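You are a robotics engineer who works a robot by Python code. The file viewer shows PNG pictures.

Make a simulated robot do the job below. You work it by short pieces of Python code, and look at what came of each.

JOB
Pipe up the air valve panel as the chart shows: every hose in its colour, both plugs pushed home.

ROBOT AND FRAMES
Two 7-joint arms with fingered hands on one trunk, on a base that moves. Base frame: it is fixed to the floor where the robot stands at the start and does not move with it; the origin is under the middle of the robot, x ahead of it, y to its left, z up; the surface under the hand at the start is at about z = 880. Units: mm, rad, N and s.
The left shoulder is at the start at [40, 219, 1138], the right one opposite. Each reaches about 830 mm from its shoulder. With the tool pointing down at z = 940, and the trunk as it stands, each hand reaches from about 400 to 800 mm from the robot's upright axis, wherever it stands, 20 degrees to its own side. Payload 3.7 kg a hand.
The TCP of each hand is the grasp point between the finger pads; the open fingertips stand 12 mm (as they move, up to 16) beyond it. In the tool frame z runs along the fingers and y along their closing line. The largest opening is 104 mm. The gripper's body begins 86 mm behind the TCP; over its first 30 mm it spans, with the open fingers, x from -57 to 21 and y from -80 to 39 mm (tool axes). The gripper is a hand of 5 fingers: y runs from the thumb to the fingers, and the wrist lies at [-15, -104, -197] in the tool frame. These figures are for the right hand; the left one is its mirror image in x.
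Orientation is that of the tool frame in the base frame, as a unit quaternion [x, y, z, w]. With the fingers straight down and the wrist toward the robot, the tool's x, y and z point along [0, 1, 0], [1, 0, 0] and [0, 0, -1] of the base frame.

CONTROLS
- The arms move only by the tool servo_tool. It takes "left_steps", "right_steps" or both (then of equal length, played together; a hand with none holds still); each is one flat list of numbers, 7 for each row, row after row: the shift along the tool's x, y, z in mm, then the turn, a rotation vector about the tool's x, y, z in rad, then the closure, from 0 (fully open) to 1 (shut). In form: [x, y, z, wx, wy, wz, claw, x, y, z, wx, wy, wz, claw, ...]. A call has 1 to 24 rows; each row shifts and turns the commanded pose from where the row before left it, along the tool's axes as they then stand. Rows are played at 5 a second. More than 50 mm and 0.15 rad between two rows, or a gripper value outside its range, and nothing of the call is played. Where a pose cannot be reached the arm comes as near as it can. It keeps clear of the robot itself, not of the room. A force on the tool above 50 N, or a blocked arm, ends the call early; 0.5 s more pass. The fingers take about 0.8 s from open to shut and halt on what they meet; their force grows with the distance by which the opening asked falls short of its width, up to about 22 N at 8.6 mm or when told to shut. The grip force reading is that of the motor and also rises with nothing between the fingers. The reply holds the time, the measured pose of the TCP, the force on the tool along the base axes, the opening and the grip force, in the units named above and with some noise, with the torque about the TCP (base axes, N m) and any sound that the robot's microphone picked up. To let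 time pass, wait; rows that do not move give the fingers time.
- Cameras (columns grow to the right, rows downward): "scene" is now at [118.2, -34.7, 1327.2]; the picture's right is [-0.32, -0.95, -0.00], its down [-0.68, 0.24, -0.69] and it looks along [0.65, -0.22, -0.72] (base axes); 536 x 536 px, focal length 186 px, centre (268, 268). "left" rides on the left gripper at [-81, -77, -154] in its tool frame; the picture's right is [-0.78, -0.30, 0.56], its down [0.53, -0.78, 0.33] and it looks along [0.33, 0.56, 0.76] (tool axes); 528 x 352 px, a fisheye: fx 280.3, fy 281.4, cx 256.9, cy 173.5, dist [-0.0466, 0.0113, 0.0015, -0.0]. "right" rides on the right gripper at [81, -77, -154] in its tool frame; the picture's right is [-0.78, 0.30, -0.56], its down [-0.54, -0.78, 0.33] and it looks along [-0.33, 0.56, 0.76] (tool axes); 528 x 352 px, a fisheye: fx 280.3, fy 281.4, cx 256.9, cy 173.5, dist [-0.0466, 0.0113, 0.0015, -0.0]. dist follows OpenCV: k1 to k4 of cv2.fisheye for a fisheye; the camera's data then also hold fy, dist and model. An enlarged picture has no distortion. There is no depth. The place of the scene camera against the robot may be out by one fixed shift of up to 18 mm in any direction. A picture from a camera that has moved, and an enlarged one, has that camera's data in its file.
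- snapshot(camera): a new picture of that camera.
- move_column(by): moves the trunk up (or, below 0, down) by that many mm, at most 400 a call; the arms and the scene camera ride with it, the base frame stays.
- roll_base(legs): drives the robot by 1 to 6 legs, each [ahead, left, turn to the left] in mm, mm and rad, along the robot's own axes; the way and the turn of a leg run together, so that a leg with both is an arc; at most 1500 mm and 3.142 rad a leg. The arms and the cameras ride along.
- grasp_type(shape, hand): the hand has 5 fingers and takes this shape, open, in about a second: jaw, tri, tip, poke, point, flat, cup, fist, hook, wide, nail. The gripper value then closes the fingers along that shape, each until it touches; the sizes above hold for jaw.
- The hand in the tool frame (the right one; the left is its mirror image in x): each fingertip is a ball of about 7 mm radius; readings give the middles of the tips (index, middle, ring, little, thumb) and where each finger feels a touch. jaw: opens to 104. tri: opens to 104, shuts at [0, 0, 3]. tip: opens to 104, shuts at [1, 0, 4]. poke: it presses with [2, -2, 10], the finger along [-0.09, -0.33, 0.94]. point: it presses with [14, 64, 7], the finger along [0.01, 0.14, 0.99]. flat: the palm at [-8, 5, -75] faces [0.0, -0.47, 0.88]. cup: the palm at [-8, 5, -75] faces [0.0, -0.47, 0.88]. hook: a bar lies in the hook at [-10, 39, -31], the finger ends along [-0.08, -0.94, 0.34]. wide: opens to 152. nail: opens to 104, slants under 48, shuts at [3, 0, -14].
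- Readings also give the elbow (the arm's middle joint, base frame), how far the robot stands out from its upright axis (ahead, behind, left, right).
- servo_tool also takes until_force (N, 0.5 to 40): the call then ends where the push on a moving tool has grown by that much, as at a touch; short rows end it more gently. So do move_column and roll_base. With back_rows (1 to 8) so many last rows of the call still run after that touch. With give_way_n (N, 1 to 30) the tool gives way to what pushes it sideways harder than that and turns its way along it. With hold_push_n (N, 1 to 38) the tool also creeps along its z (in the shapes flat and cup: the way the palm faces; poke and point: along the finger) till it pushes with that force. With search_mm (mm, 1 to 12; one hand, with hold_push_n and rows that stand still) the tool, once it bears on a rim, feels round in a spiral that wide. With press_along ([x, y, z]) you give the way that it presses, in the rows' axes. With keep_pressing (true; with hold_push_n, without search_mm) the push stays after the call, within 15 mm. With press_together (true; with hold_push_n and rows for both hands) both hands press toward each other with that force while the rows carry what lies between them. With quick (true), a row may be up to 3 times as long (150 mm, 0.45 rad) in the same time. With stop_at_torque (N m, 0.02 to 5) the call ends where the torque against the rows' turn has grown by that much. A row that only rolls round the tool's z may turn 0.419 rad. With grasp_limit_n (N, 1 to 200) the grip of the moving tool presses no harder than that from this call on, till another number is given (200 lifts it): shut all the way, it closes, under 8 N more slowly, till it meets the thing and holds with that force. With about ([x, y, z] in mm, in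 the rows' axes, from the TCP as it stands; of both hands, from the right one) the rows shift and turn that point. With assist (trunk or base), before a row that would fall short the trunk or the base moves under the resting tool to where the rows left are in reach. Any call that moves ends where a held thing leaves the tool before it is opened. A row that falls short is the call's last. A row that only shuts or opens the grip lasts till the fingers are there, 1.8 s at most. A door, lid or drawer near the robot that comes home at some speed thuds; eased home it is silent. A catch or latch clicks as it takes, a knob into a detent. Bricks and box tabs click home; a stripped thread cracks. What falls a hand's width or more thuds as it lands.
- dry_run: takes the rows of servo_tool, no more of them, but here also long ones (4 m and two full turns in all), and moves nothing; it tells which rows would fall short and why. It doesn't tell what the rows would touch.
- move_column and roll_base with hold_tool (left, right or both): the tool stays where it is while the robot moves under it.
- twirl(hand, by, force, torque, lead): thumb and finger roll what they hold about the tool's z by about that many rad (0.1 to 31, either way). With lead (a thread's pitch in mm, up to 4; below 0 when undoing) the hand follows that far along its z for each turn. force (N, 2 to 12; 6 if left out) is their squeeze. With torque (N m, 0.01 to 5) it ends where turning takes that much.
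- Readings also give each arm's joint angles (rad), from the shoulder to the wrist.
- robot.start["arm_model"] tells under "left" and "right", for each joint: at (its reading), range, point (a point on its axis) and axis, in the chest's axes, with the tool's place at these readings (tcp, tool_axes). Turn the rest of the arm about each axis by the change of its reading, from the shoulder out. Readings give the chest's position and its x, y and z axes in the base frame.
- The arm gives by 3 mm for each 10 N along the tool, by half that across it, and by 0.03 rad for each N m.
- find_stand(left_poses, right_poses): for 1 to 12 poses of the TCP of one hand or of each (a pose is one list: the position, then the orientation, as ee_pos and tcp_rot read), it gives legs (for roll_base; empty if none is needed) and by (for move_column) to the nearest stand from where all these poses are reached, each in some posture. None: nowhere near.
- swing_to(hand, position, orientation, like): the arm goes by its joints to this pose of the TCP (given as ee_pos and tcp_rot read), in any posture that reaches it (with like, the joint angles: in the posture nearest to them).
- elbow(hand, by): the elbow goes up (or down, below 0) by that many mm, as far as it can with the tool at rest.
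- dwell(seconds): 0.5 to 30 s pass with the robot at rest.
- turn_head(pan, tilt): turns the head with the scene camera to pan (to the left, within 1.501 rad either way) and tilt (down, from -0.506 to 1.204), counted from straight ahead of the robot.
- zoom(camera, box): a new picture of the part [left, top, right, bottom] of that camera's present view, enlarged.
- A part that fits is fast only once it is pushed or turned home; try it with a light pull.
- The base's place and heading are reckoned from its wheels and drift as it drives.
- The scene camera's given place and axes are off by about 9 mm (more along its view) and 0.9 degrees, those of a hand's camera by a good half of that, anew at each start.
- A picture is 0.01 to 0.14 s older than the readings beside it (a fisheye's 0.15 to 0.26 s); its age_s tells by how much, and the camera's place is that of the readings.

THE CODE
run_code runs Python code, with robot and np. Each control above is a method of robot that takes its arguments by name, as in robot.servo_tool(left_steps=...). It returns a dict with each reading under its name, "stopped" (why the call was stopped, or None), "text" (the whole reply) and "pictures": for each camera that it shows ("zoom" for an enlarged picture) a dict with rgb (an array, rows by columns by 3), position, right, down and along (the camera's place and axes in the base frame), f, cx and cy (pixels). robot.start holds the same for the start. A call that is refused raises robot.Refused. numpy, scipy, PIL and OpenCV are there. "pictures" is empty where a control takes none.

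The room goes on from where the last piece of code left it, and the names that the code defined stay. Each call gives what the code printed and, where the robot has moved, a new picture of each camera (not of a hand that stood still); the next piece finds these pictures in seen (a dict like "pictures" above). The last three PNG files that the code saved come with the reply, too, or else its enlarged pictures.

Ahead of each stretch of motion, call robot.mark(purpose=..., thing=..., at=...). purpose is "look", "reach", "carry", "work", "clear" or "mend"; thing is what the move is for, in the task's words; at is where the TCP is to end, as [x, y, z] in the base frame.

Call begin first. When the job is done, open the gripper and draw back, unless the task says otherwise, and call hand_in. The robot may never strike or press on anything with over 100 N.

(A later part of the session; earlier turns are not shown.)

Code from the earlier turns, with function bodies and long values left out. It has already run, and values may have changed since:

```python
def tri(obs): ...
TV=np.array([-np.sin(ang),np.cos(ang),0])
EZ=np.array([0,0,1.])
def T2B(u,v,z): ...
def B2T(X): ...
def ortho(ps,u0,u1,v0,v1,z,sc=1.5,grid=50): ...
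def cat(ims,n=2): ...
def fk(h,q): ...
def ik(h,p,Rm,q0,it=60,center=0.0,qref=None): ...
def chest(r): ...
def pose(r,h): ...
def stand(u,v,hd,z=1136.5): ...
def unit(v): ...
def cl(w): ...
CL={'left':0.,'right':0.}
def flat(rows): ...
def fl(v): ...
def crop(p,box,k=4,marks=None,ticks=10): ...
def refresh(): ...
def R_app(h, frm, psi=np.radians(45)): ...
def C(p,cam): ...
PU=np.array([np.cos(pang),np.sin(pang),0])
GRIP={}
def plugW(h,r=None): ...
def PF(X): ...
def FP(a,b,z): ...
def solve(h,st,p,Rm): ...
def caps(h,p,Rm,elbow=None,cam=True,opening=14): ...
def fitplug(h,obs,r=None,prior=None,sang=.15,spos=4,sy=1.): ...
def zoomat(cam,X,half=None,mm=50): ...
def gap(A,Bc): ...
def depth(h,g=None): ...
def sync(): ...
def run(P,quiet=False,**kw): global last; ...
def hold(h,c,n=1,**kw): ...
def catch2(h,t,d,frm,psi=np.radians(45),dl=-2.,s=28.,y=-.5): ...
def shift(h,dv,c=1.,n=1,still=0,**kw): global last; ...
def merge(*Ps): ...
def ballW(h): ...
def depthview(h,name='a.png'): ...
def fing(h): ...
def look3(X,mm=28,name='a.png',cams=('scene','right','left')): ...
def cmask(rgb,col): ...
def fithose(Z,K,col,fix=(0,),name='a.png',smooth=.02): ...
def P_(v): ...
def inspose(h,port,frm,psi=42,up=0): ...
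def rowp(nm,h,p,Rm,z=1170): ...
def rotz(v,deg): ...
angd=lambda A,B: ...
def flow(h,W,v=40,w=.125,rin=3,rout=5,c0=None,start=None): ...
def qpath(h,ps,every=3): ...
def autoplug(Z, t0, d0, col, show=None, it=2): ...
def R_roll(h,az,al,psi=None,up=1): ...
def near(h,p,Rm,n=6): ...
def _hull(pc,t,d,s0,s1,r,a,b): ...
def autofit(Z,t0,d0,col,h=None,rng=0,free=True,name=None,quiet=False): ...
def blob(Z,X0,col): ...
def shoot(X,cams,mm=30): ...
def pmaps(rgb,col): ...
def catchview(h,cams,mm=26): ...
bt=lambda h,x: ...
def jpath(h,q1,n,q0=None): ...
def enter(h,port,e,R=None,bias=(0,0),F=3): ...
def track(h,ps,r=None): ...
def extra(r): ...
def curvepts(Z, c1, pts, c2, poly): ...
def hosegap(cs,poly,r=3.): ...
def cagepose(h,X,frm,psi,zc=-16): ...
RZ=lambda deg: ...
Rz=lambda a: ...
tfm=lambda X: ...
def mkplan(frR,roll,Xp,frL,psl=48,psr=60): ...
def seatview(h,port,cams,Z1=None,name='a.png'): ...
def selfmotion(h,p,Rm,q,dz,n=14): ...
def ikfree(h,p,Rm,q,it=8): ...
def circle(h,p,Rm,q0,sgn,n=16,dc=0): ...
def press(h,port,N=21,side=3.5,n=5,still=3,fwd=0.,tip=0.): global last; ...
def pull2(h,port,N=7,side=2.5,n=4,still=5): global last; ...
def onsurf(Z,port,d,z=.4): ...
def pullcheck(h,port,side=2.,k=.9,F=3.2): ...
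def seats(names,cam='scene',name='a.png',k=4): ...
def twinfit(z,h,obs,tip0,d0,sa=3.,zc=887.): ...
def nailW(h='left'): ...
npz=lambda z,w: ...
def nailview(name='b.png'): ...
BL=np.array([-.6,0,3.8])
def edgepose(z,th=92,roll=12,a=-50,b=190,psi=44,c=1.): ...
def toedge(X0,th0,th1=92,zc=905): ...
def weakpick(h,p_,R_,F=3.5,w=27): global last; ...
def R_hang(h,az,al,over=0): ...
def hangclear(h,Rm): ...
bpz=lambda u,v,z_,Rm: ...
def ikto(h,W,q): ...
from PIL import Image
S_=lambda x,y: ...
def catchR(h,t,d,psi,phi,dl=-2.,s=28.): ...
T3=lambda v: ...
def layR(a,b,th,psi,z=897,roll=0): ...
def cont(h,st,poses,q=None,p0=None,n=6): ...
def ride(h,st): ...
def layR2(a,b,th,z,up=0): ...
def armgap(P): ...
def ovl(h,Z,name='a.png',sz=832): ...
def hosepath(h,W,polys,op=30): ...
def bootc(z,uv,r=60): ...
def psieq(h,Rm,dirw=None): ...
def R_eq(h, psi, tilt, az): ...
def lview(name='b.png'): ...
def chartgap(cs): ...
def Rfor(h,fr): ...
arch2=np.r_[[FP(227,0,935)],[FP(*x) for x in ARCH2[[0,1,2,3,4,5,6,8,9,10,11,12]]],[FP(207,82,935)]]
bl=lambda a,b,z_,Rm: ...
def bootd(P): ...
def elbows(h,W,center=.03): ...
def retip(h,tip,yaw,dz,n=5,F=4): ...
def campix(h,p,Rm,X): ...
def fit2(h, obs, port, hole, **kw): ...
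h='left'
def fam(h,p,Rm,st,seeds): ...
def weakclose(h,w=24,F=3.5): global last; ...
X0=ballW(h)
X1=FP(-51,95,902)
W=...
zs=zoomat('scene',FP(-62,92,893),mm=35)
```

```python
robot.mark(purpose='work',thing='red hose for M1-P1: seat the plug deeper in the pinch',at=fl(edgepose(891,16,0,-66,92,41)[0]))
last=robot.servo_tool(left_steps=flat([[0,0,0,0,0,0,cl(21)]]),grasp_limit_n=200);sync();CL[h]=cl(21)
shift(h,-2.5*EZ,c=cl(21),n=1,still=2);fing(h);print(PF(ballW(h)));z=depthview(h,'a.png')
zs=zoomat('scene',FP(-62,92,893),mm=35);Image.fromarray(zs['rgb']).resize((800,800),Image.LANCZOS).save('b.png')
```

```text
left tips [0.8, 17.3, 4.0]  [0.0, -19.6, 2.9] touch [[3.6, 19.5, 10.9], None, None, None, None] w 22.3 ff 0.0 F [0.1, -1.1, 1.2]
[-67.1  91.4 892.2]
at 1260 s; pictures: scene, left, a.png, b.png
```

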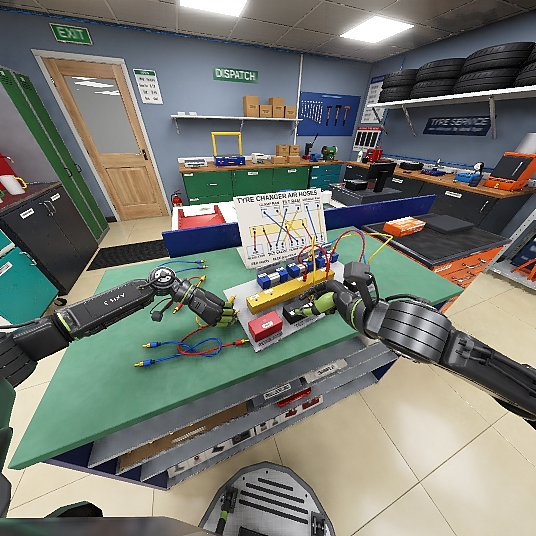

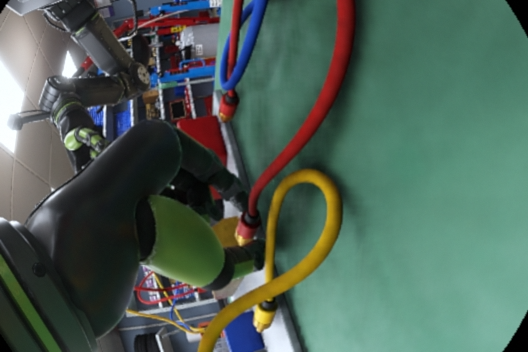

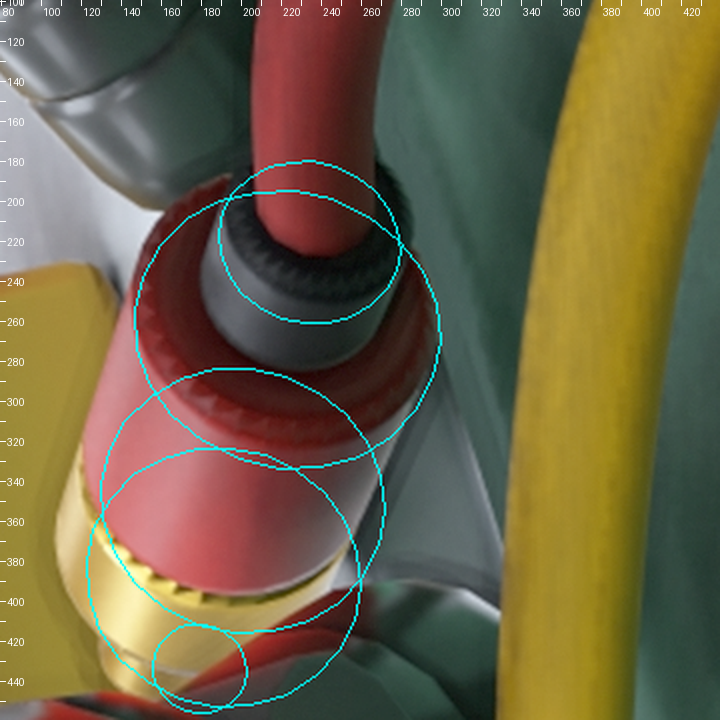

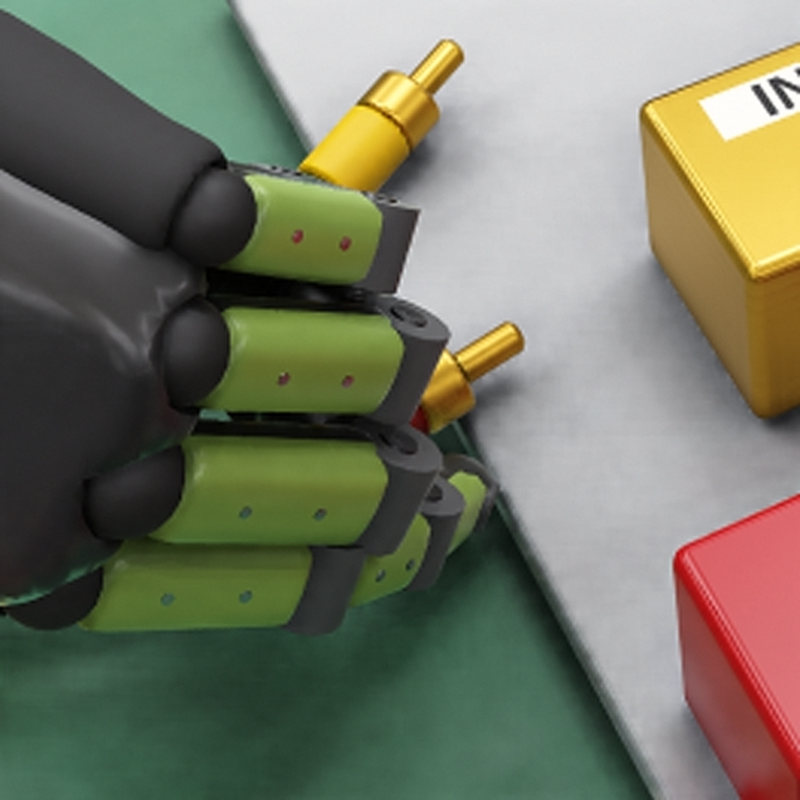

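```python
fitplug(h,[(z,h,47,(232,210)),(z,h,22.5,(184,334))],sy=2,spos=3,sang=.2);dl0=depth(h)[0]
up_=max(0,-2.0-dl0)+.8
last=robot.servo_tool(left_steps=flat([[*(pose(last,h)[1].T@(up_*EZ-.7*PU)),0,0,0,cl(21)],[0,0,0,0,0,0,1.],[0,0,0,0,0,0,1.]]),grasp_limit_n=8);sync();CL[h]=1.;fing(h)
shift(h,10*EZ,n=2,still=0);hold(h,1.,n=1,grasp_limit_n=200);fing(h);print(PF(ballW(h)));z=depthview(h,'a.png')
```

```text
left tip [23.3 -0.2 21.6] centre [ 1.2 -0.3  1.2] y0 -1.2 psi 47.3 side 0.3 res/sigma [-0.   0.1  0.2  0.1]
   left depth offset -3.1 (+ is outward), grip 29.6 from tip, y -0.3
  left tips [-1.0, 10.0, 3.6]  [-0.3, -13.8, 2.5] touch [[-1.4, 6.1, 3.6], None, None, None, [-0.1, -8.8, 2.0]] w 12.5 ff 7.6 F [-0.4, -0.3, -0.4]
  left tips [-1.0, 10.0, 3.6]  [-0.2, -12.2, 1.7] touch [[-0.3, 6.0, 4.9], None, None, None, [-0.5, -6.9, 2.3]] w 10.0 ff 22.5 F [0.3, 0.9, -0.8]
[-68.2  91.7 902.9]
at 1264 s; pictures: scene, left, a.png
```

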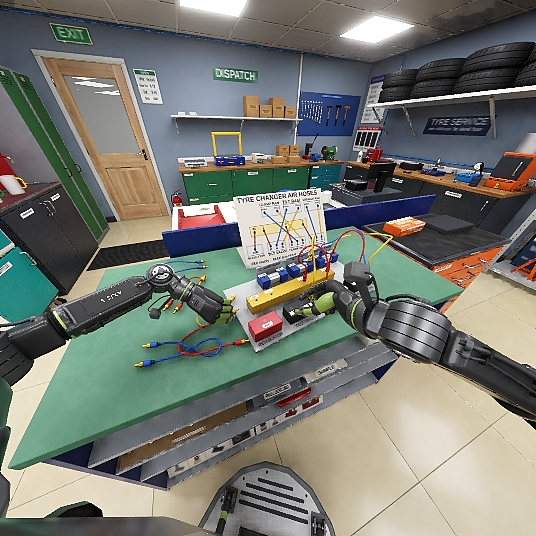

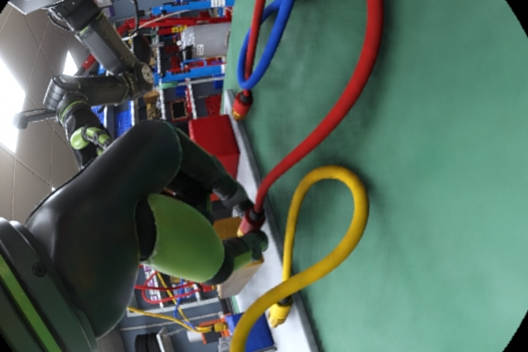

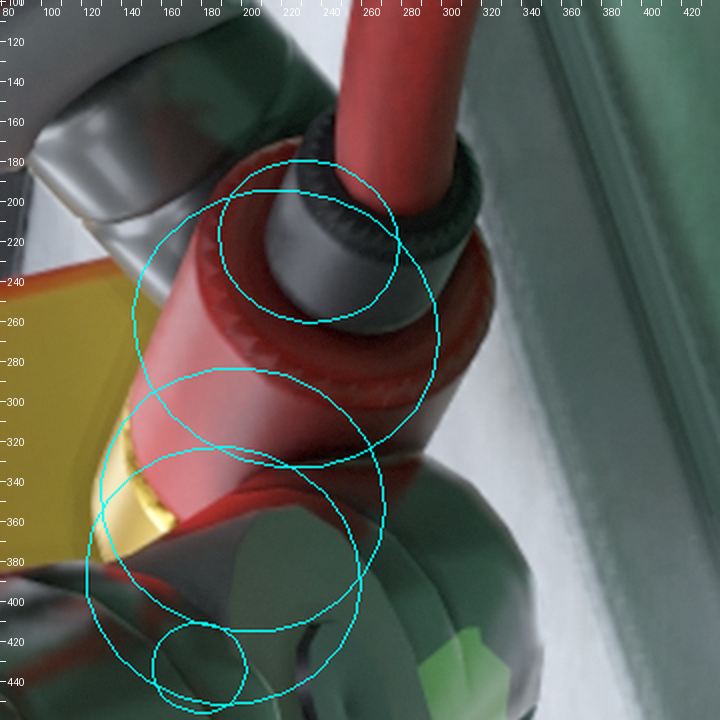

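```python
fitplug(h,[(z,h,47,(277,190)),(z,h,22.5,(204,322))],sy=2,spos=3,sang=.2);depth(h)
c,Cm=chest(last);q0=np.array(last['left_joint angles']);print(np.round(q0,2))
for az,tl in((10,25),(25,25),(10,35)):
    Rq=R_eq('left',33,tl,az);Wt=bpz(400,160,1315,Rq)
    q1,e,er=ik(h,Cm.T@(Wt[0]-c),Cm.T@Rq,np.array([1.,1.,-.9,1.7,.3,1.3,.5]),it=80,center=0.);print(az,tl,np.round(q1,2),'e %.1f'%e,B2T(c+Cm@fk(h,q1)[2][3]).round())
    J=jpath(h,q1,6);print('  ',[B2T(a+b@BL).round().astype(int).tolist() for a,b,_ in J],[round(np.degrees(np.arcsin((b@GRIP[h][1])[2]))) for a,b,_ in J])
```

```text
left tip [22.6 -0.  20.8] centre [-1.1  0.1  2.4] y0 -0.8 psi 52.2 side -0.2 res/sigma [-0.2  0.2  0.1  0.2]
   left depth offset -0.7 (+ is outward), grip 28.7 from tip, y 0.1
[ 0.8  1.1 -0.9  1.6 -0.9  1.1  0.7]
10 25 [ 0.8  0.9 -0.6  1.7  0.6  1.2 -0.2] e 0.0 [  56.   90. 1040.]
   [[452, 160, 968], [472, 140, 1041], [475, 129, 1118], [463, 128, 1192], [437, 139, 1260], [400, 160, 1315]] [24, 38, 52, 63, 67, 59]
25 25 [ 0.7  0.9 -0.5  1.9  0.6  1.  -0.5] e 0.0 [  34.   76. 1035.]
   [[454, 159, 972], [474, 139, 1048], [476, 128, 1126], [462, 129, 1200], [435, 140, 1264], [400, 160, 1315]] [27, 43, 58, 69, 69, 59]
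10 35 [ 0.8  0.9 -0.6  1.8  0.7  1.1 -0.1] e 0.0 [  43.   86. 1044.]
   [[452, 157, 970], [470, 135, 1045], [472, 123, 1122], [459, 124, 1197], [434, 136, 1262], [400, 160, 1315]] [24, 37, 48, 56, 57, 50]
at 1264 s; pictures: none, as the robot has not moved
```

```python
Rq=R_eq('left',33,25,10);Wt=bpz(392,155,1315,Rq);q1,e,er=ik(h,Cm.T@(Wt[0]-c),Cm.T@Rq,np.array([.9,1.,-.8,1.7,.5,1.2,0]),it=80,center=0.);J=jpath(h,q1,6)
pos=[(415,178,968),(412,165,1042),(408,155,1120),(402,150,1195),(396,151,1260),(392,155,1315)]
PL=flow(h,[bpz(*x,b) for x,(a,b,_) in zip(pos,J)],v=24,w=.11,rin=2,rout=4);print(len(PL));qpath(h,PL,every=3);elbows(h,PL,0.);hosepath(h,PL,[arch2],op=14);print(min(armgap({h:PL})))
print([psieq(h,b) for a,b,_ in PL[::3]])
```

```text
21
    0 [415 187 912] [ 0.8   1.07 -0.94  1.63 -0.91  1.12  0.7 ] m 0.88 e 0
    3 [412 177 975] [ 0.75  1.09 -0.83  1.59 -0.63  1.25  0.5 ] m 0.76 e 0
    6 [ 408  165 1043] [ 0.71  1.09 -0.72  1.58 -0.39  1.33  0.38] m 0.67 e 0
    9 [ 405  156 1112] [ 0.67  1.07 -0.63  1.6  -0.19  1.37  0.3 ] m 0.64 e 0
    12 [ 399  151 1182] [ 0.64  1.02 -0.52  1.64  0.    1.35  0.24] m 0.66 e 0
    15 [ 393  151 1251] [ 0.62  0.9  -0.41  1.69  0.18  1.27  0.15] m 0.74 e 0
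    18 [ 390  154 1303] [ 0.61  0.76 -0.33  1.76  0.3   1.14  0.04] m 0.75 e 0
    20 [ 389  155 1312] [ 0.61  0.72 -0.31  1.77  0.31  1.11  0.02] m 0.74 e 0
[[  13    5    2    5   16   41   77]
 [  81   75   71   70   69   70   68]
 [1070 1068 1064 1056 1042 1018  992]]
[[239 241 240 233 228 226 225 225 228 233 241 250 261 274 289 300 284 271
  262 257 255]
 [927 930 933 937 941 947 953 959 966 974 983 993 998 992 983 974 964 954
  947 943 942]]
167
[(130, 1.0), (117, 0.99), (103, 0.97), (88, 0.95), (72, 0.94), (53, 0.92), (36, 0.91)]
at 1264 s; pictures: none, as the robot has not moved
```

```python
PL=flow(h,[bpz(*x,b) for x,(a,b,_) in zip(pos,J)],v=30,w=.125,rin=2,rout=5);print(len(PL))
robot.mark(purpose='carry',thing='red hose for M1-P1',at=fl(PL[-1][0]))
run({h:PL});fing(h);print(B2T(np.array(last['left_elbow'])),np.round(last['left_joint angles'],2));refresh()
Z={k:zoomat(k,T2B(350,140,1010),mm=170) for k in('scene','right')}
cat([crop(Z[k],(0,0,520,520),2,ticks=20) for k in Z],2).resize((1872,936)).save('a.png');Zl=lview('b.png')
```

```text
18
   left err [0.2 0.6 0.4] rot 0.008
  left tips [-1.0, 10.0, 3.6]  [-0.2, -12.2, 1.7] touch [[-0.9, 6.0, 4.4], None, None, None, [-0.7, -6.8, 2.2]] w 9.5 ff 22.0 F [-0.4, -0.8, -0.2]
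[ 85.4  64.  988.6] [ 0.6  0.7 -0.3  1.8  0.3  1.1  0.1]
at 1274 s; pictures: scene, left, a.png, b.png
```

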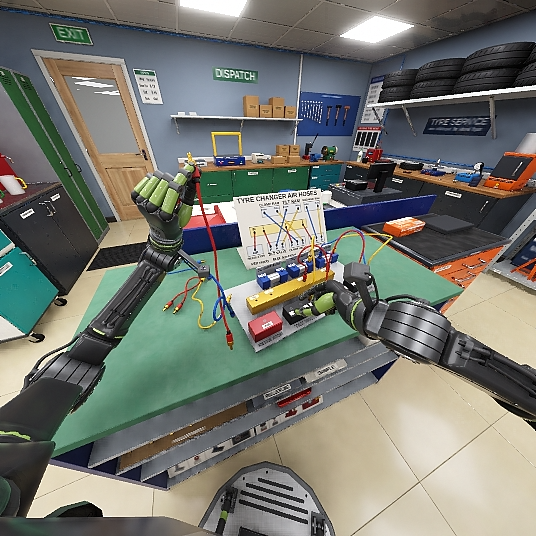

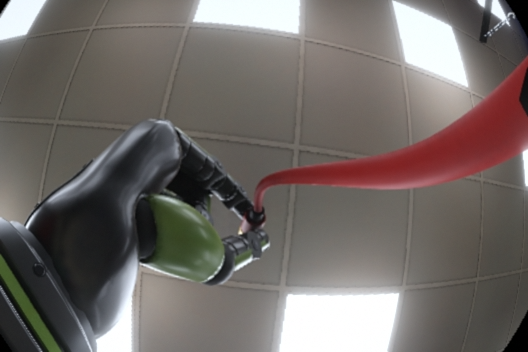

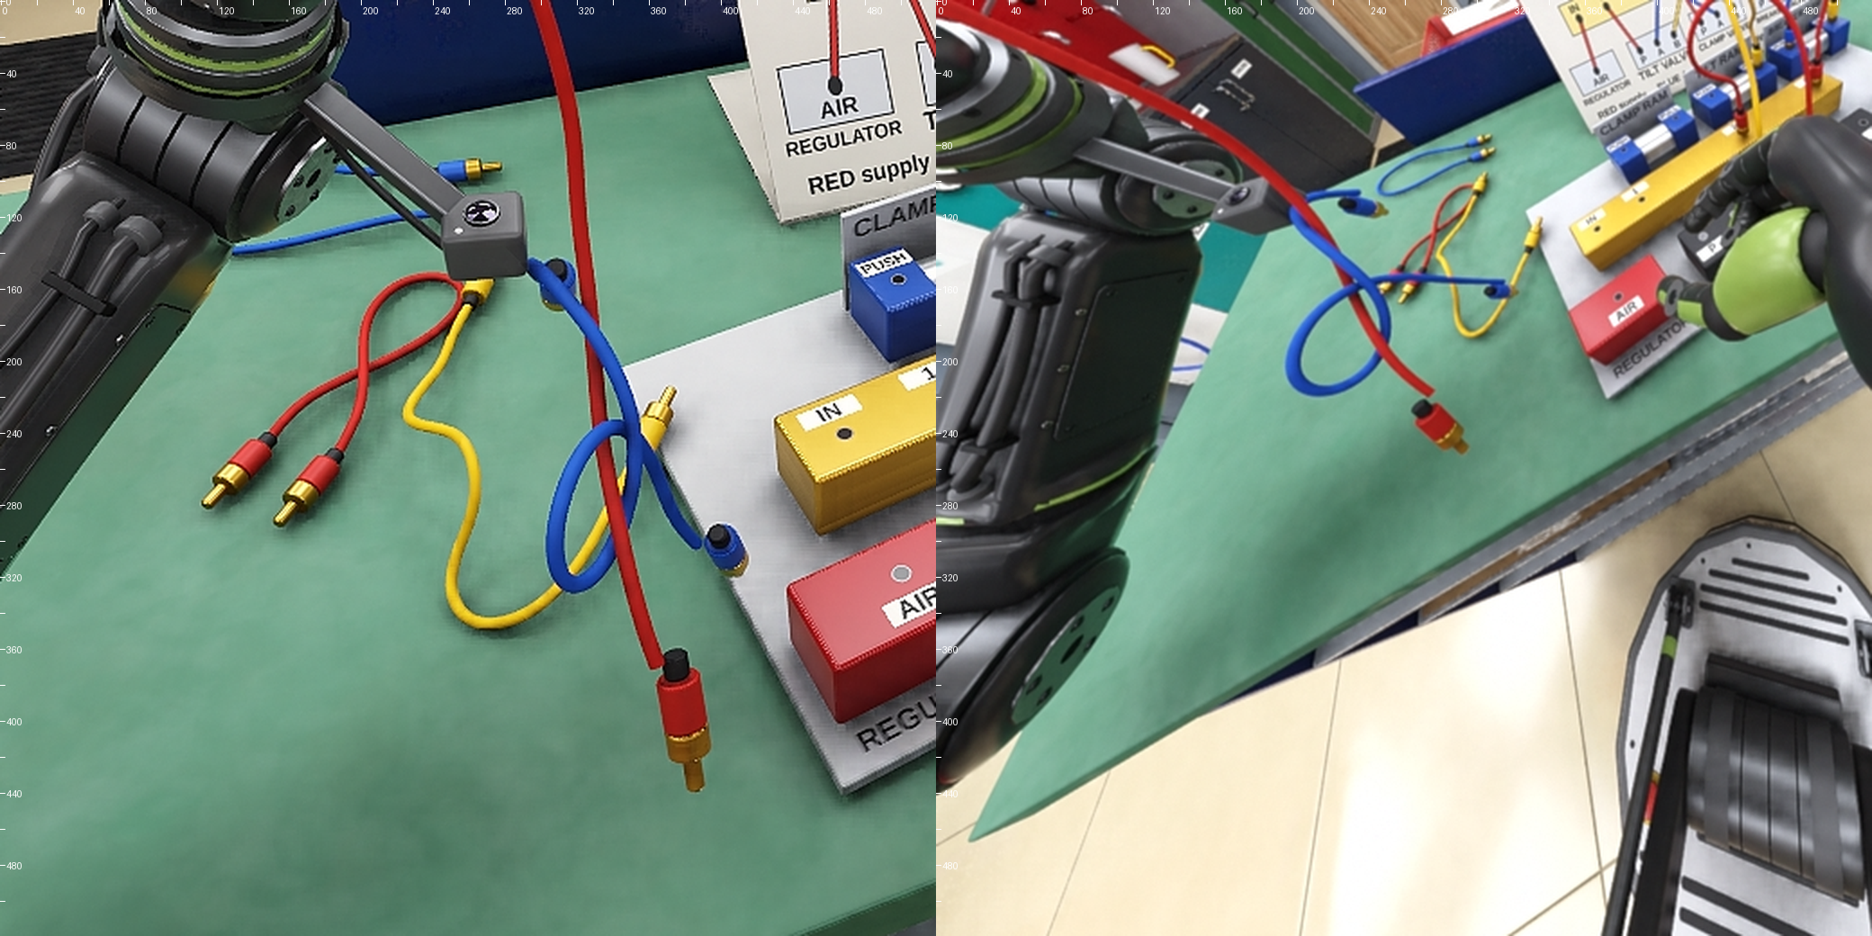

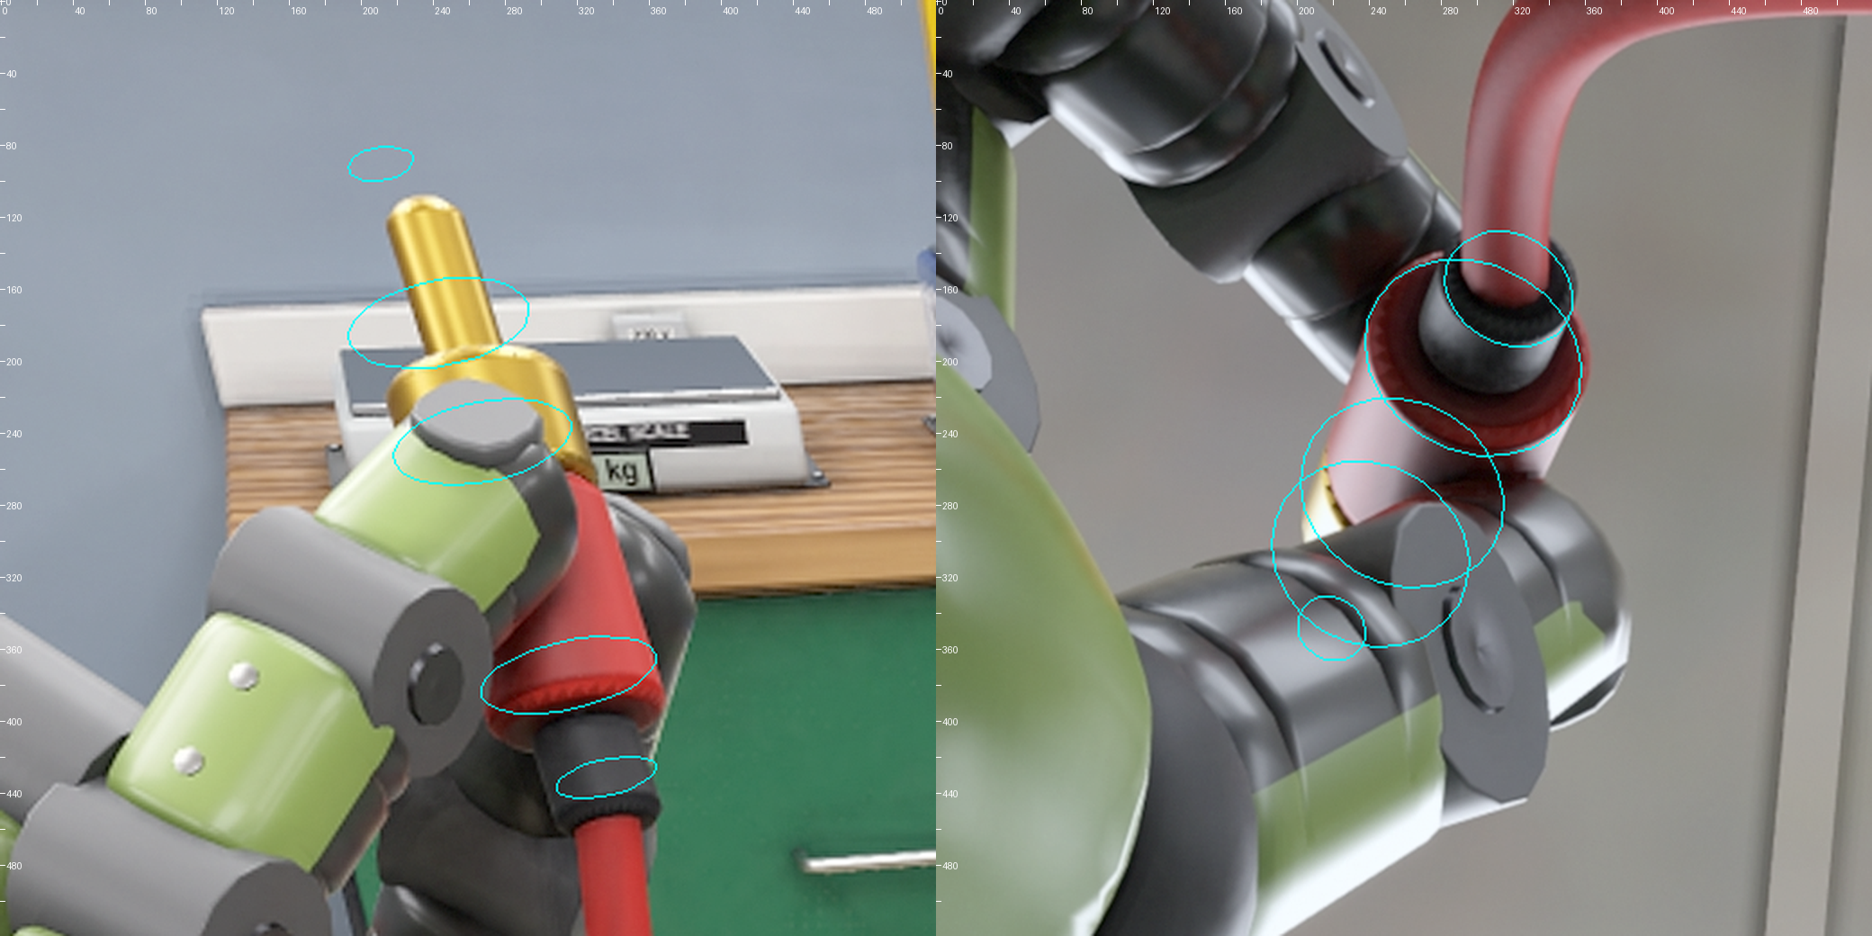

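```python
refresh();Z={k:zoomat(k,T2B(385,150,1020),mm=105) for k in('scene','right')}
cat([crop(Z[k],(0,0,520,520),2,ticks=20) for k in Z],2).resize((1872,936)).save('a.png');fing('left')
```

```text
left tips [-1.0, 10.0, 3.6]  [-0.2, -12.2, 1.7] touch [[-0.9, 6.0, 4.4], None, None, None, [-0.7, -6.8, 2.2]] w 9.5 ff 22.0 F [-0.4, -0.8, -0.2]
at 1274 s; pictures: a.png
```

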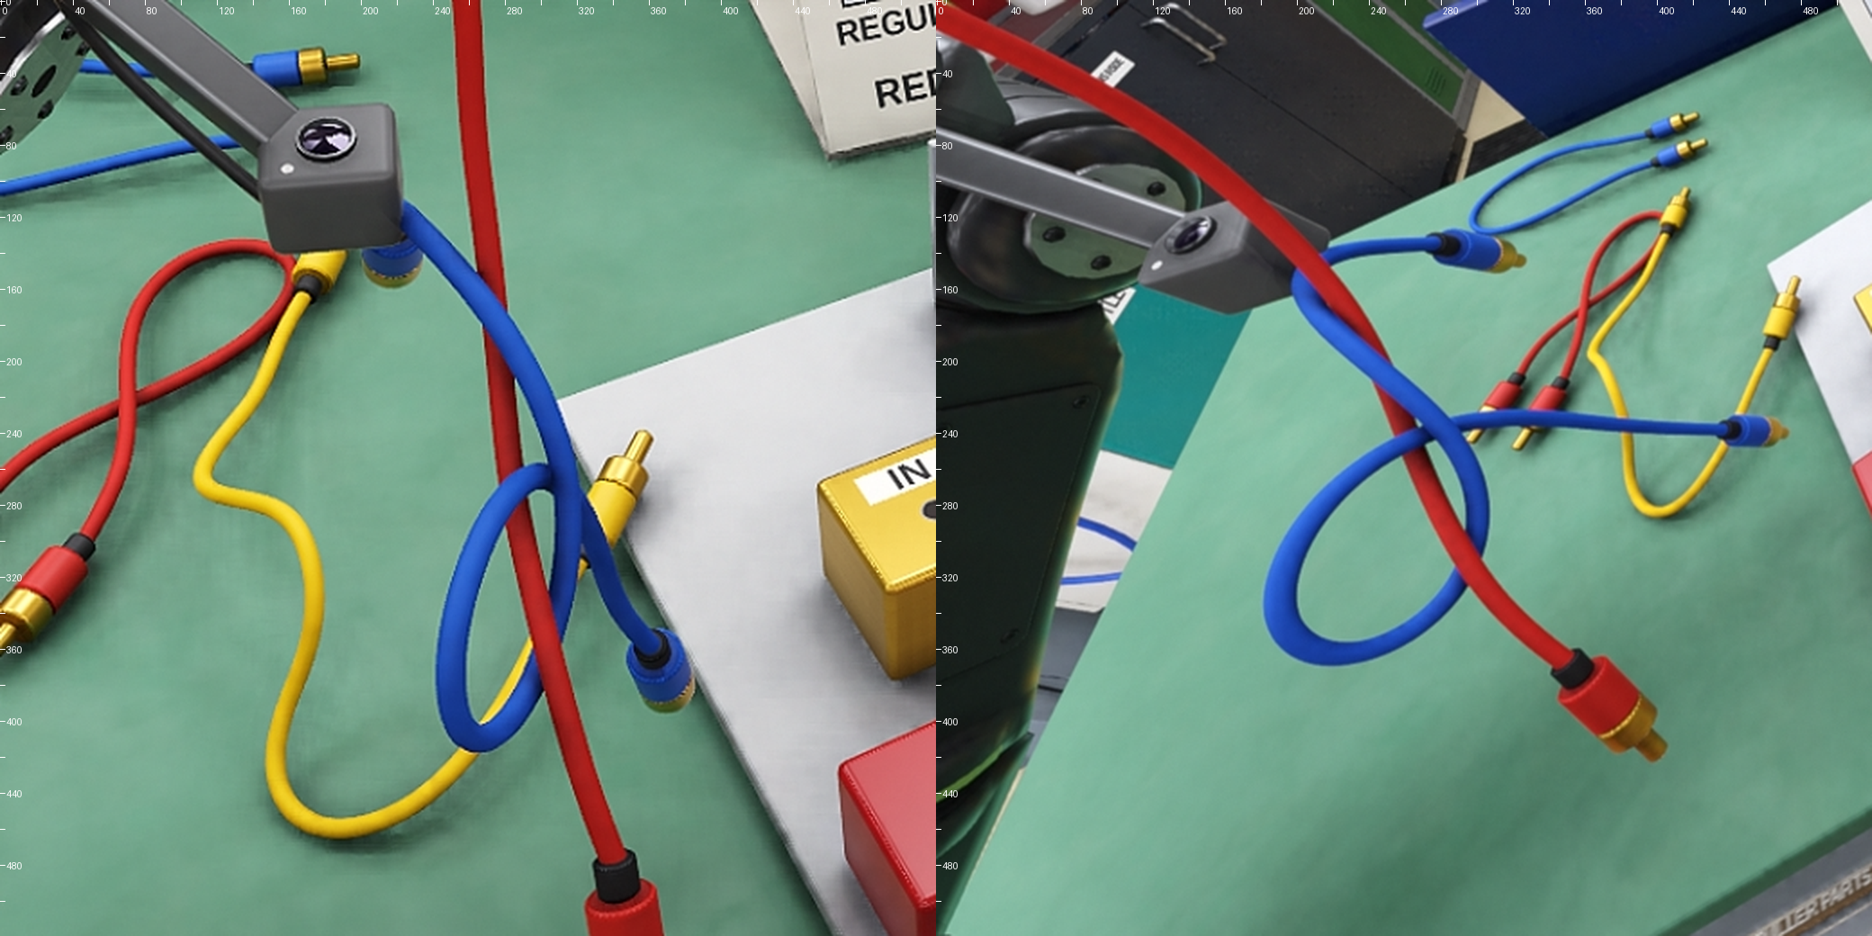

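```python
PT={}
for nm,s_,r_ in (('b low boot',(364,358),(441,238)),('b low tip',(372,386),(472,241)),('b up mid',(218,143),(303,139)),('r boot',(341,478),(353,368)),('loop end',(262,410),(205,356)),('cross',(300,263),(272,240)),('b up bend',(240,127),(205,163))):
    X,e=tri([(C(Z['scene'],'scene'),*s_),(C(Z['right'],'right'),*r_)]);PT[nm]=X;print(nm,np.round(B2T(X)),e)
pl,Rl=pose(last,'left');print('left cam',B2T(pl+Rl@np.array([-81,-77,-154])),'wrist',B2T(pl+Rl@np.array([15,-104,-197])))
```

```text
b low boot [415. 147. 959.] [0.5, 0.5]
b low tip [419. 163. 918.] [1.4, 1.4]
b up mid [ 376.  209. 1046.] [1.5, 1.5]
r boot [ 393.   53. 1011.] [0.8, 0.8]
loop end [ 373.   56. 1062.] [4.4, 4.4]
cross [ 395.  104. 1067.] [0.2, 0.2]
b up bend [ 385.  142. 1100.] [2.2, 2.2]
left cam [ 373.5  158.5 1123.2] wrist [ 290.7  228.6 1126.3]
at 1274 s; pictures: none, as the robot has not moved
```

```python
c,Cm=chest(last);st=(c,Cm)
for az in(-25,-40,-55):
    Rq=R_eq('left',33,25,az);m_,q_=cont('left',st,[bpz(420,160,1388,Rq)[:2]]);print(az,m_,np.round(q_,2),B2T(c+Cm@fk('left',q_)[2][3]).round())
for fr in(45,60,75):
    Rc=R_app('right',fr,np.radians(58));m_,q_=cont('right',st,[(T2B(440,140,1018),Rc)]);print('R',fr,m_,np.round(q_,1))
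    if fr==60: qc=q_;pcq=(T2B(440,140,1018),Rc)
for hd in(58,64,70):
    s2=stand(342,-320,hd,1178);print(hd,[round(float(solve('right',s2,*layR(-62,92,th_,ps))[0]),2) for th_,ps in((16,60),(30,60),(16,75),(30,75))])
```

```text
-25 [0.68] [ 1.   0.5 -0.5  1.4  0.4  1.3  0.6] [ 187.  117. 1045.]
-40 [0.56] [ 1.1  0.4 -0.5  1.3  0.4  1.4  0.8] [ 216.  119. 1054.]
-55 [0.48] [ 1.1  0.3 -0.5  1.2  0.5  1.5  1. ] [ 244.  117. 1062.]
R 45 [0.21] [ 0.8  0.2 -1.1  2.   0.3 -1.2  1.9]
R 60 [0.22] [ 0.9  0.3 -1.1  1.9  0.7 -0.9  1.6]
R 75 [0.24] [ 1.1  0.3 -1.2  1.7  1.2 -0.7  1.1]
58 [0.12, 0.23, 0.22, 0.29]
64 [0.24, 0.34, 0.34, 0.41]
70 [0.36, 0.46, 0.47, 0.54]
at 1274 s; pictures: none, as the robot has not moved
```

```python
Rq=R_eq('left',33,25,-35);PL=flow('left',[bpz(420,160,1390,Rq)],v=14,w=.075,rin=4,rout=5)
Rc=R_app('right',60,np.radians(60));PRa=flow('right',[(T2B(505,105,1035),Rc,cl(30))],v=14,w=.06,rin=2,rout=3)
P=merge({'left':PL},{'right':PRa});print(len(PL),min(armgap(P)));track('left',P['left']);track('right',P['right'])
robot.mark(purpose='reach',thing='the blue hose, wound round the held red one',at=fl(PRa[-1][0]))
run(P);fing('left');refresh()
Z={k:zoomat(k,T2B(420,150,1075),mm=115) for k in('scene','right')}
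cat([crop(Z[k],(0,0,520,520),2,ticks=20) for k in Z],2).resize((1872,936)).save('a.png')
```

```text
15 158
  track left end [ 1.07  0.45 -0.51  1.32  0.44  1.42  0.69] min margin 0.59 maxerr 0.0 elbow over table z 988
  track right end [ 0.96  0.55 -1.06  2.02  0.87 -0.79  1.54] min margin 0.17 maxerr 0.0 elbow over table z 9999
   left err [-0.9 -0.3 -1.2] rot 0.005
   right err [ 0.5  0.2 -1.1] rot 0.006
  left tips [-1.0, 10.0, 3.6]  [-0.2, -12.2, 1.7] touch [[-1.1, 6.2, 4.3], None, None, None, [-0.4, -7.7, 2.3]] w 8.9 ff 21.7 F [0.4, -0.4, -1.0]
at 1278 s; pictures: scene, right, left, a.png
```

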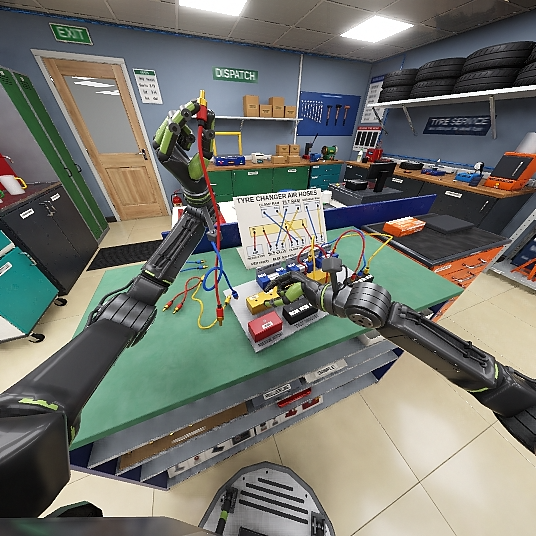

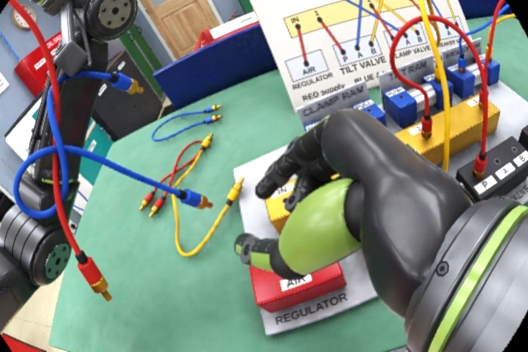

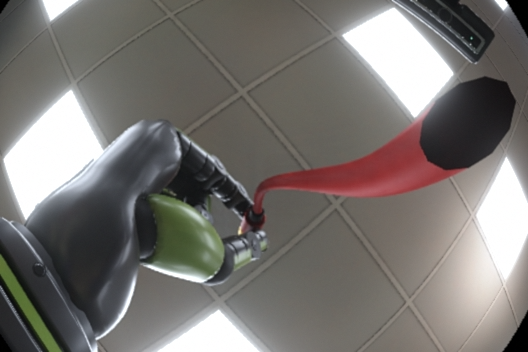

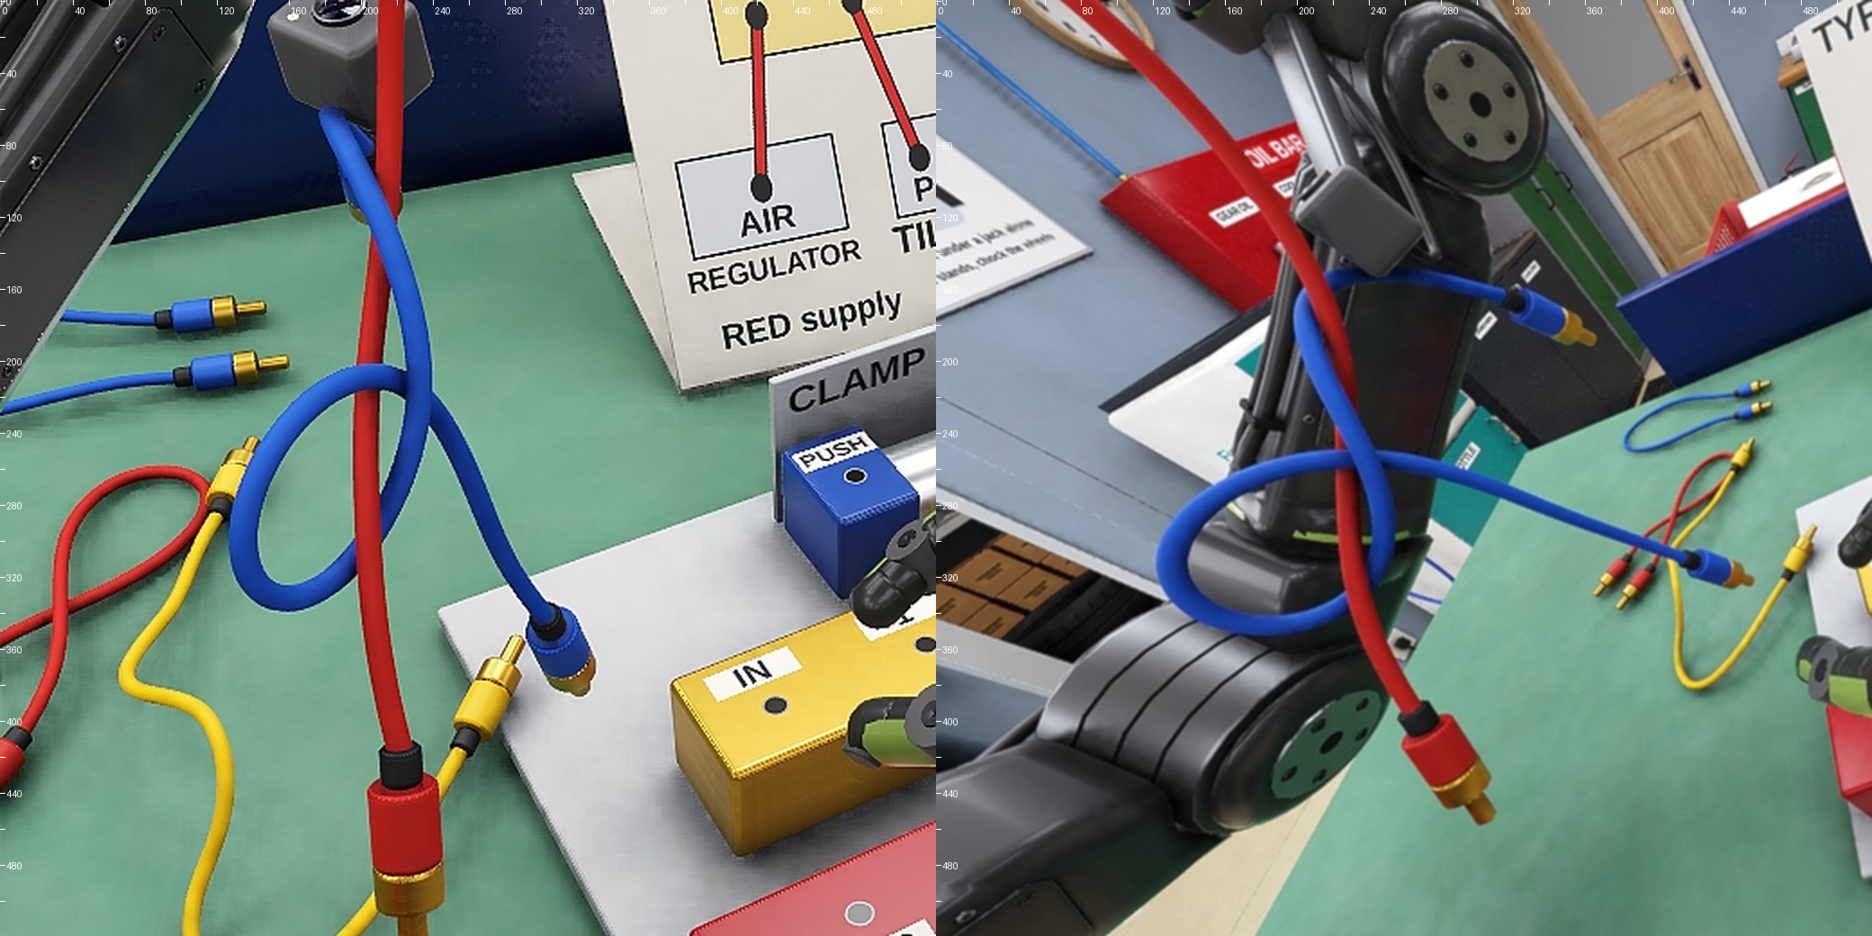

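```python
for nm,s_,r_ in (('b low boot',(303,345),(418,309)),('b low tip',(322,379),(453,322)),('r boot',(222,418),(265,397)),('r tip',(229,520),(306,454)),('loop end',(145,325),(140,322)),('cross',(228,213),(236,255)),('b up mid',(205,106),(335,171))):
    X,e=tri([(C(Z['scene'],'scene'),*s_),(C(Z['right'],'right'),*r_)]);PT[nm]=X;print(nm,np.round(B2T(X)),e)
h='right';t=PT['b low tip'];d=unit(t-PT['b low boot']);print(T3(d),np.linalg.norm(t-PT['b low boot']))
Rpoly=np.array([ballW('left')-20*EZ,PT['cross']+60*EZ,PT['cross'],PT['r boot'],PT['r tip']]);Bpoly=np.array([PT['cross'],PT['loop end']])
for fr in(55,65,75,85):
  for ps in(55,68):
    p_,R_,nw=catch2(h,t,d,fr,np.radians(ps));cs=caps(h,p_,R_,opening=30);m_,q_=cont(h,(c,Cm),[(p_,R_)]);print(fr,ps,m_,round(hosegap(cs,Rpoly)),round(hosegap(cs,Bpoly)),round(min(min(x[2],y[2])-r for x,y,r in cs)),round(gap(cs,caps('left',*pose(last,'left')))[0]))
```

```text
b low boot [ 429.  154. 1026.] [0.4, 0.4]
b low tip [438. 167. 987.] [0.7, 0.7]
r boot [ 386.   68. 1082.] [0.8, 0.8]
r tip [ 381.   52. 1044.] [2.4, 2.4]
loop end [ 369.   79. 1134.] [6.6, 6.6]
cross [ 404.  115. 1137.] [0.1, 0.1]
b up mid [ 410.  219. 1125.] [2.9, 2.9]
[ 0.2  0.3 -0.9] 42.42748308027857
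55 55 [0.5] 59 83 997 107
55 68 [0.5] 68 106 995 123
65 55 [0.51] 67 87 998 100
65 68 [0.52] 77 106 997 119
75 55 [0.53] 75 88 998 92
75 68 [0.54] 86 107 998 114
85 55 [0.55] 81 88 999 85
85 68 [0.56] 93 107 999 107
at 1278 s; pictures: none, as the robot has not moved
```

```python
t=PT['b low boot']+47*d
p_,R_,nw=catch2(h,t,d,65,np.radians(65),dl=-1.2)
W=flow(h,[(p_-30*nw,R_,cl(30)),(p_-5*nw,R_,cl(29))],v=20,rin=1,rout=3);track(h,W)
robot.mark(purpose='reach',thing='the blue hose, wound round the held red one',at=fl(p_))
run({h:W});pp,RR=pose(last,h);GRIP[h]=(RR.T@(t-pp),RR.T@d);depth(h);Z=catchview(h,('scene','right'))
```

```text
track right end [ 0.89  0.32 -1.14  1.81  0.6  -0.51  1.3 ] min margin 0.52 maxerr 0.0 elbow over table z 9999
   right err [-1.1 -0.6  1.1] rot 0.009
   right depth offset 3.1 (+ is outward), grip 29.5 from tip, y 0.1
  right tips [-0.5, 20.8, 4.0]  [-0.1, -22.2, 2.8] touch None w 31.1 ff 0.0 F [-0.6, -0.6, -0.8]
at 1280 s; pictures: scene, right, a.png
```

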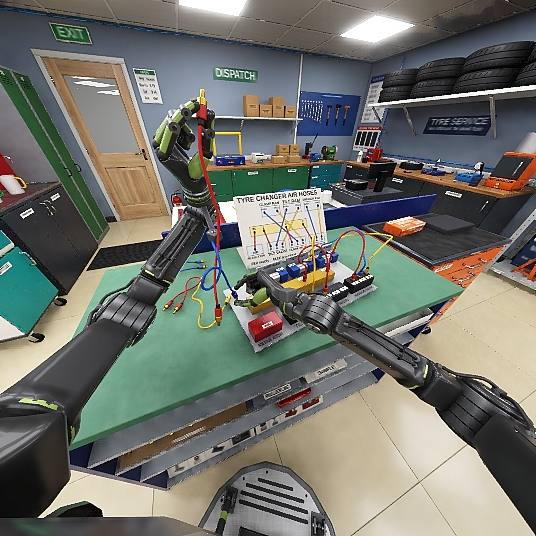

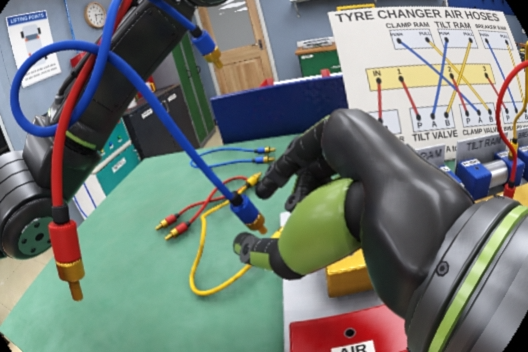

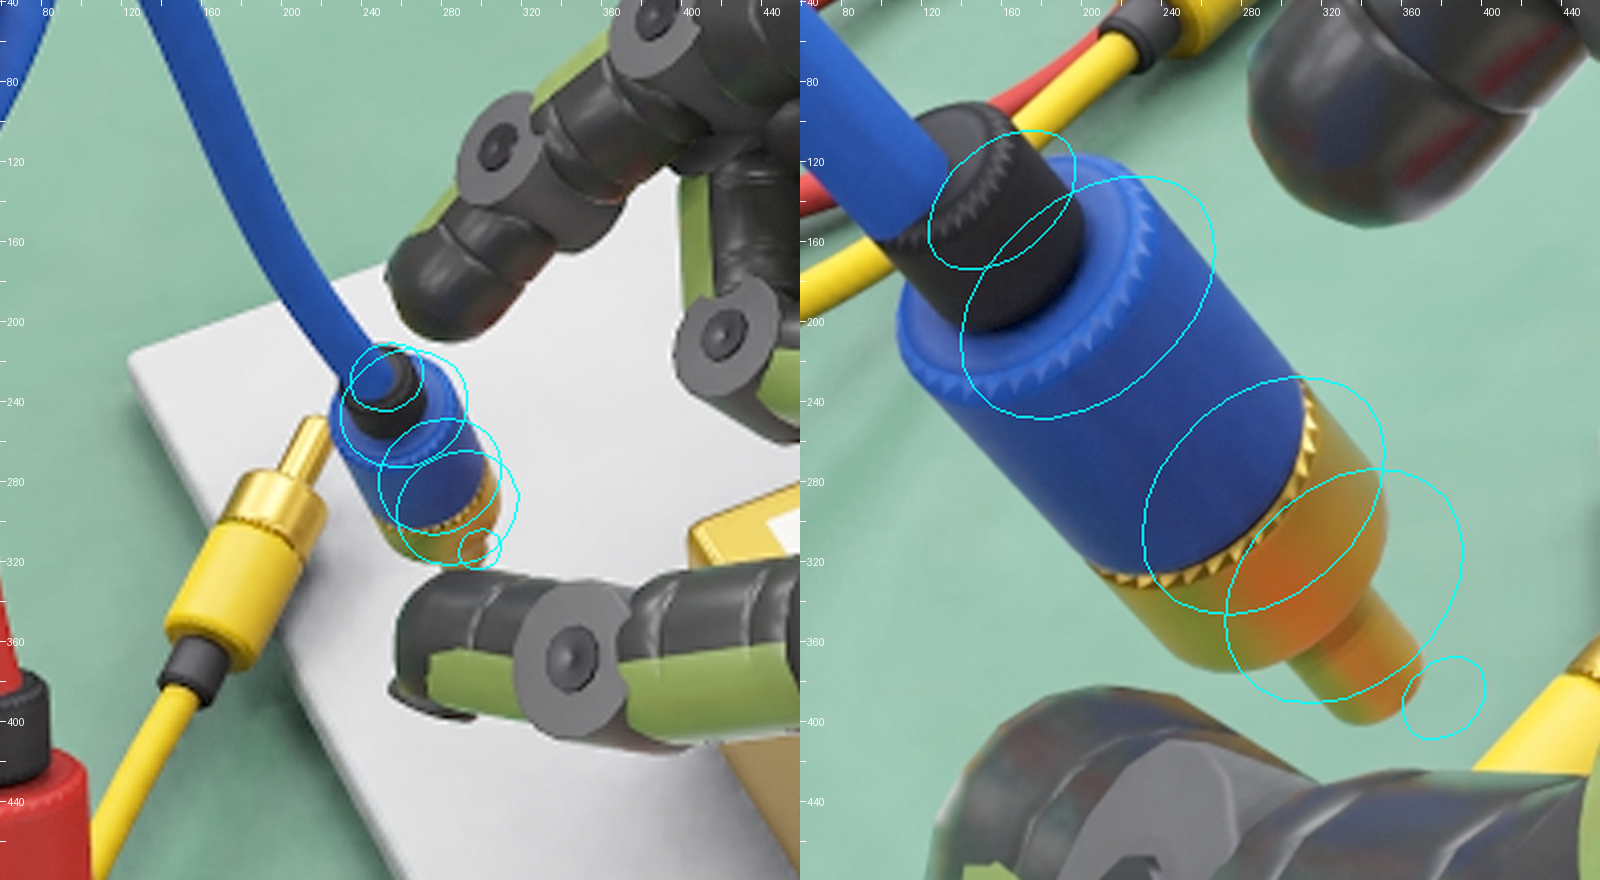

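```python
def settle(h,obs,dl=-1.6,s=28.5,w=21,**kw):
    fitplug(h,obs,**{**dict(sy=5,spos=6),**kw});dl0,s0,y0,n_=depth(h);tw,dw_=plugW(h);pp,RR=pose(last,h)
    mv=RR@((dl0-dl)*n_+np.array([0,y0+.5,0])*.8+(s0-s)*GRIP[h][1]*.8);print('mv',(RR.T@mv).round(1))
    k=1 if np.linalg.norm(mv)<5 else 2
    shift(h,mv,c=cl(w),n=k,still=2);pp,RR=pose(last,h);GRIP[h]=(RR.T@(tw-pp),RR.T@dw_);depth(h)
settle(h,[(Z['scene'],'scene',47,(250,229)),(Z['scene'],'scene',22.5,(274,277)),(Z['right'],'right',47,(130,126)),(Z['right'],'right',0,(349,380)),(Z['right'],'right',22.5,(256,273))],dl=-1.3);Z=catchview(h,('scene','right'))
```

```text
right tip [-20.5  -2.1  17.7] centre [ 6.5 -2.1  4.6] y0 -0.7 psi 64.2 side 0.0 res/sigma [ 0.1 -0.  -0.2 -0.4  0.   0.4  0.3  0.5 -0.1  0. ]
   right depth offset 3.3 (+ is outward), grip 25.1 from tip, y -2.1
mv [ 4.5 -1.3  3. ]
   right depth offset -1.0 (+ is outward), grip 26.9 from tip, y -0.9
  right tips [-0.3, 16.8, 3.6]  [0.4, -16.3, 3.3] touch None w 18.6 ff 0.1 F [0.4, -0.3, -0.4]
at 1281 s; pictures: scene, right, a.png
```

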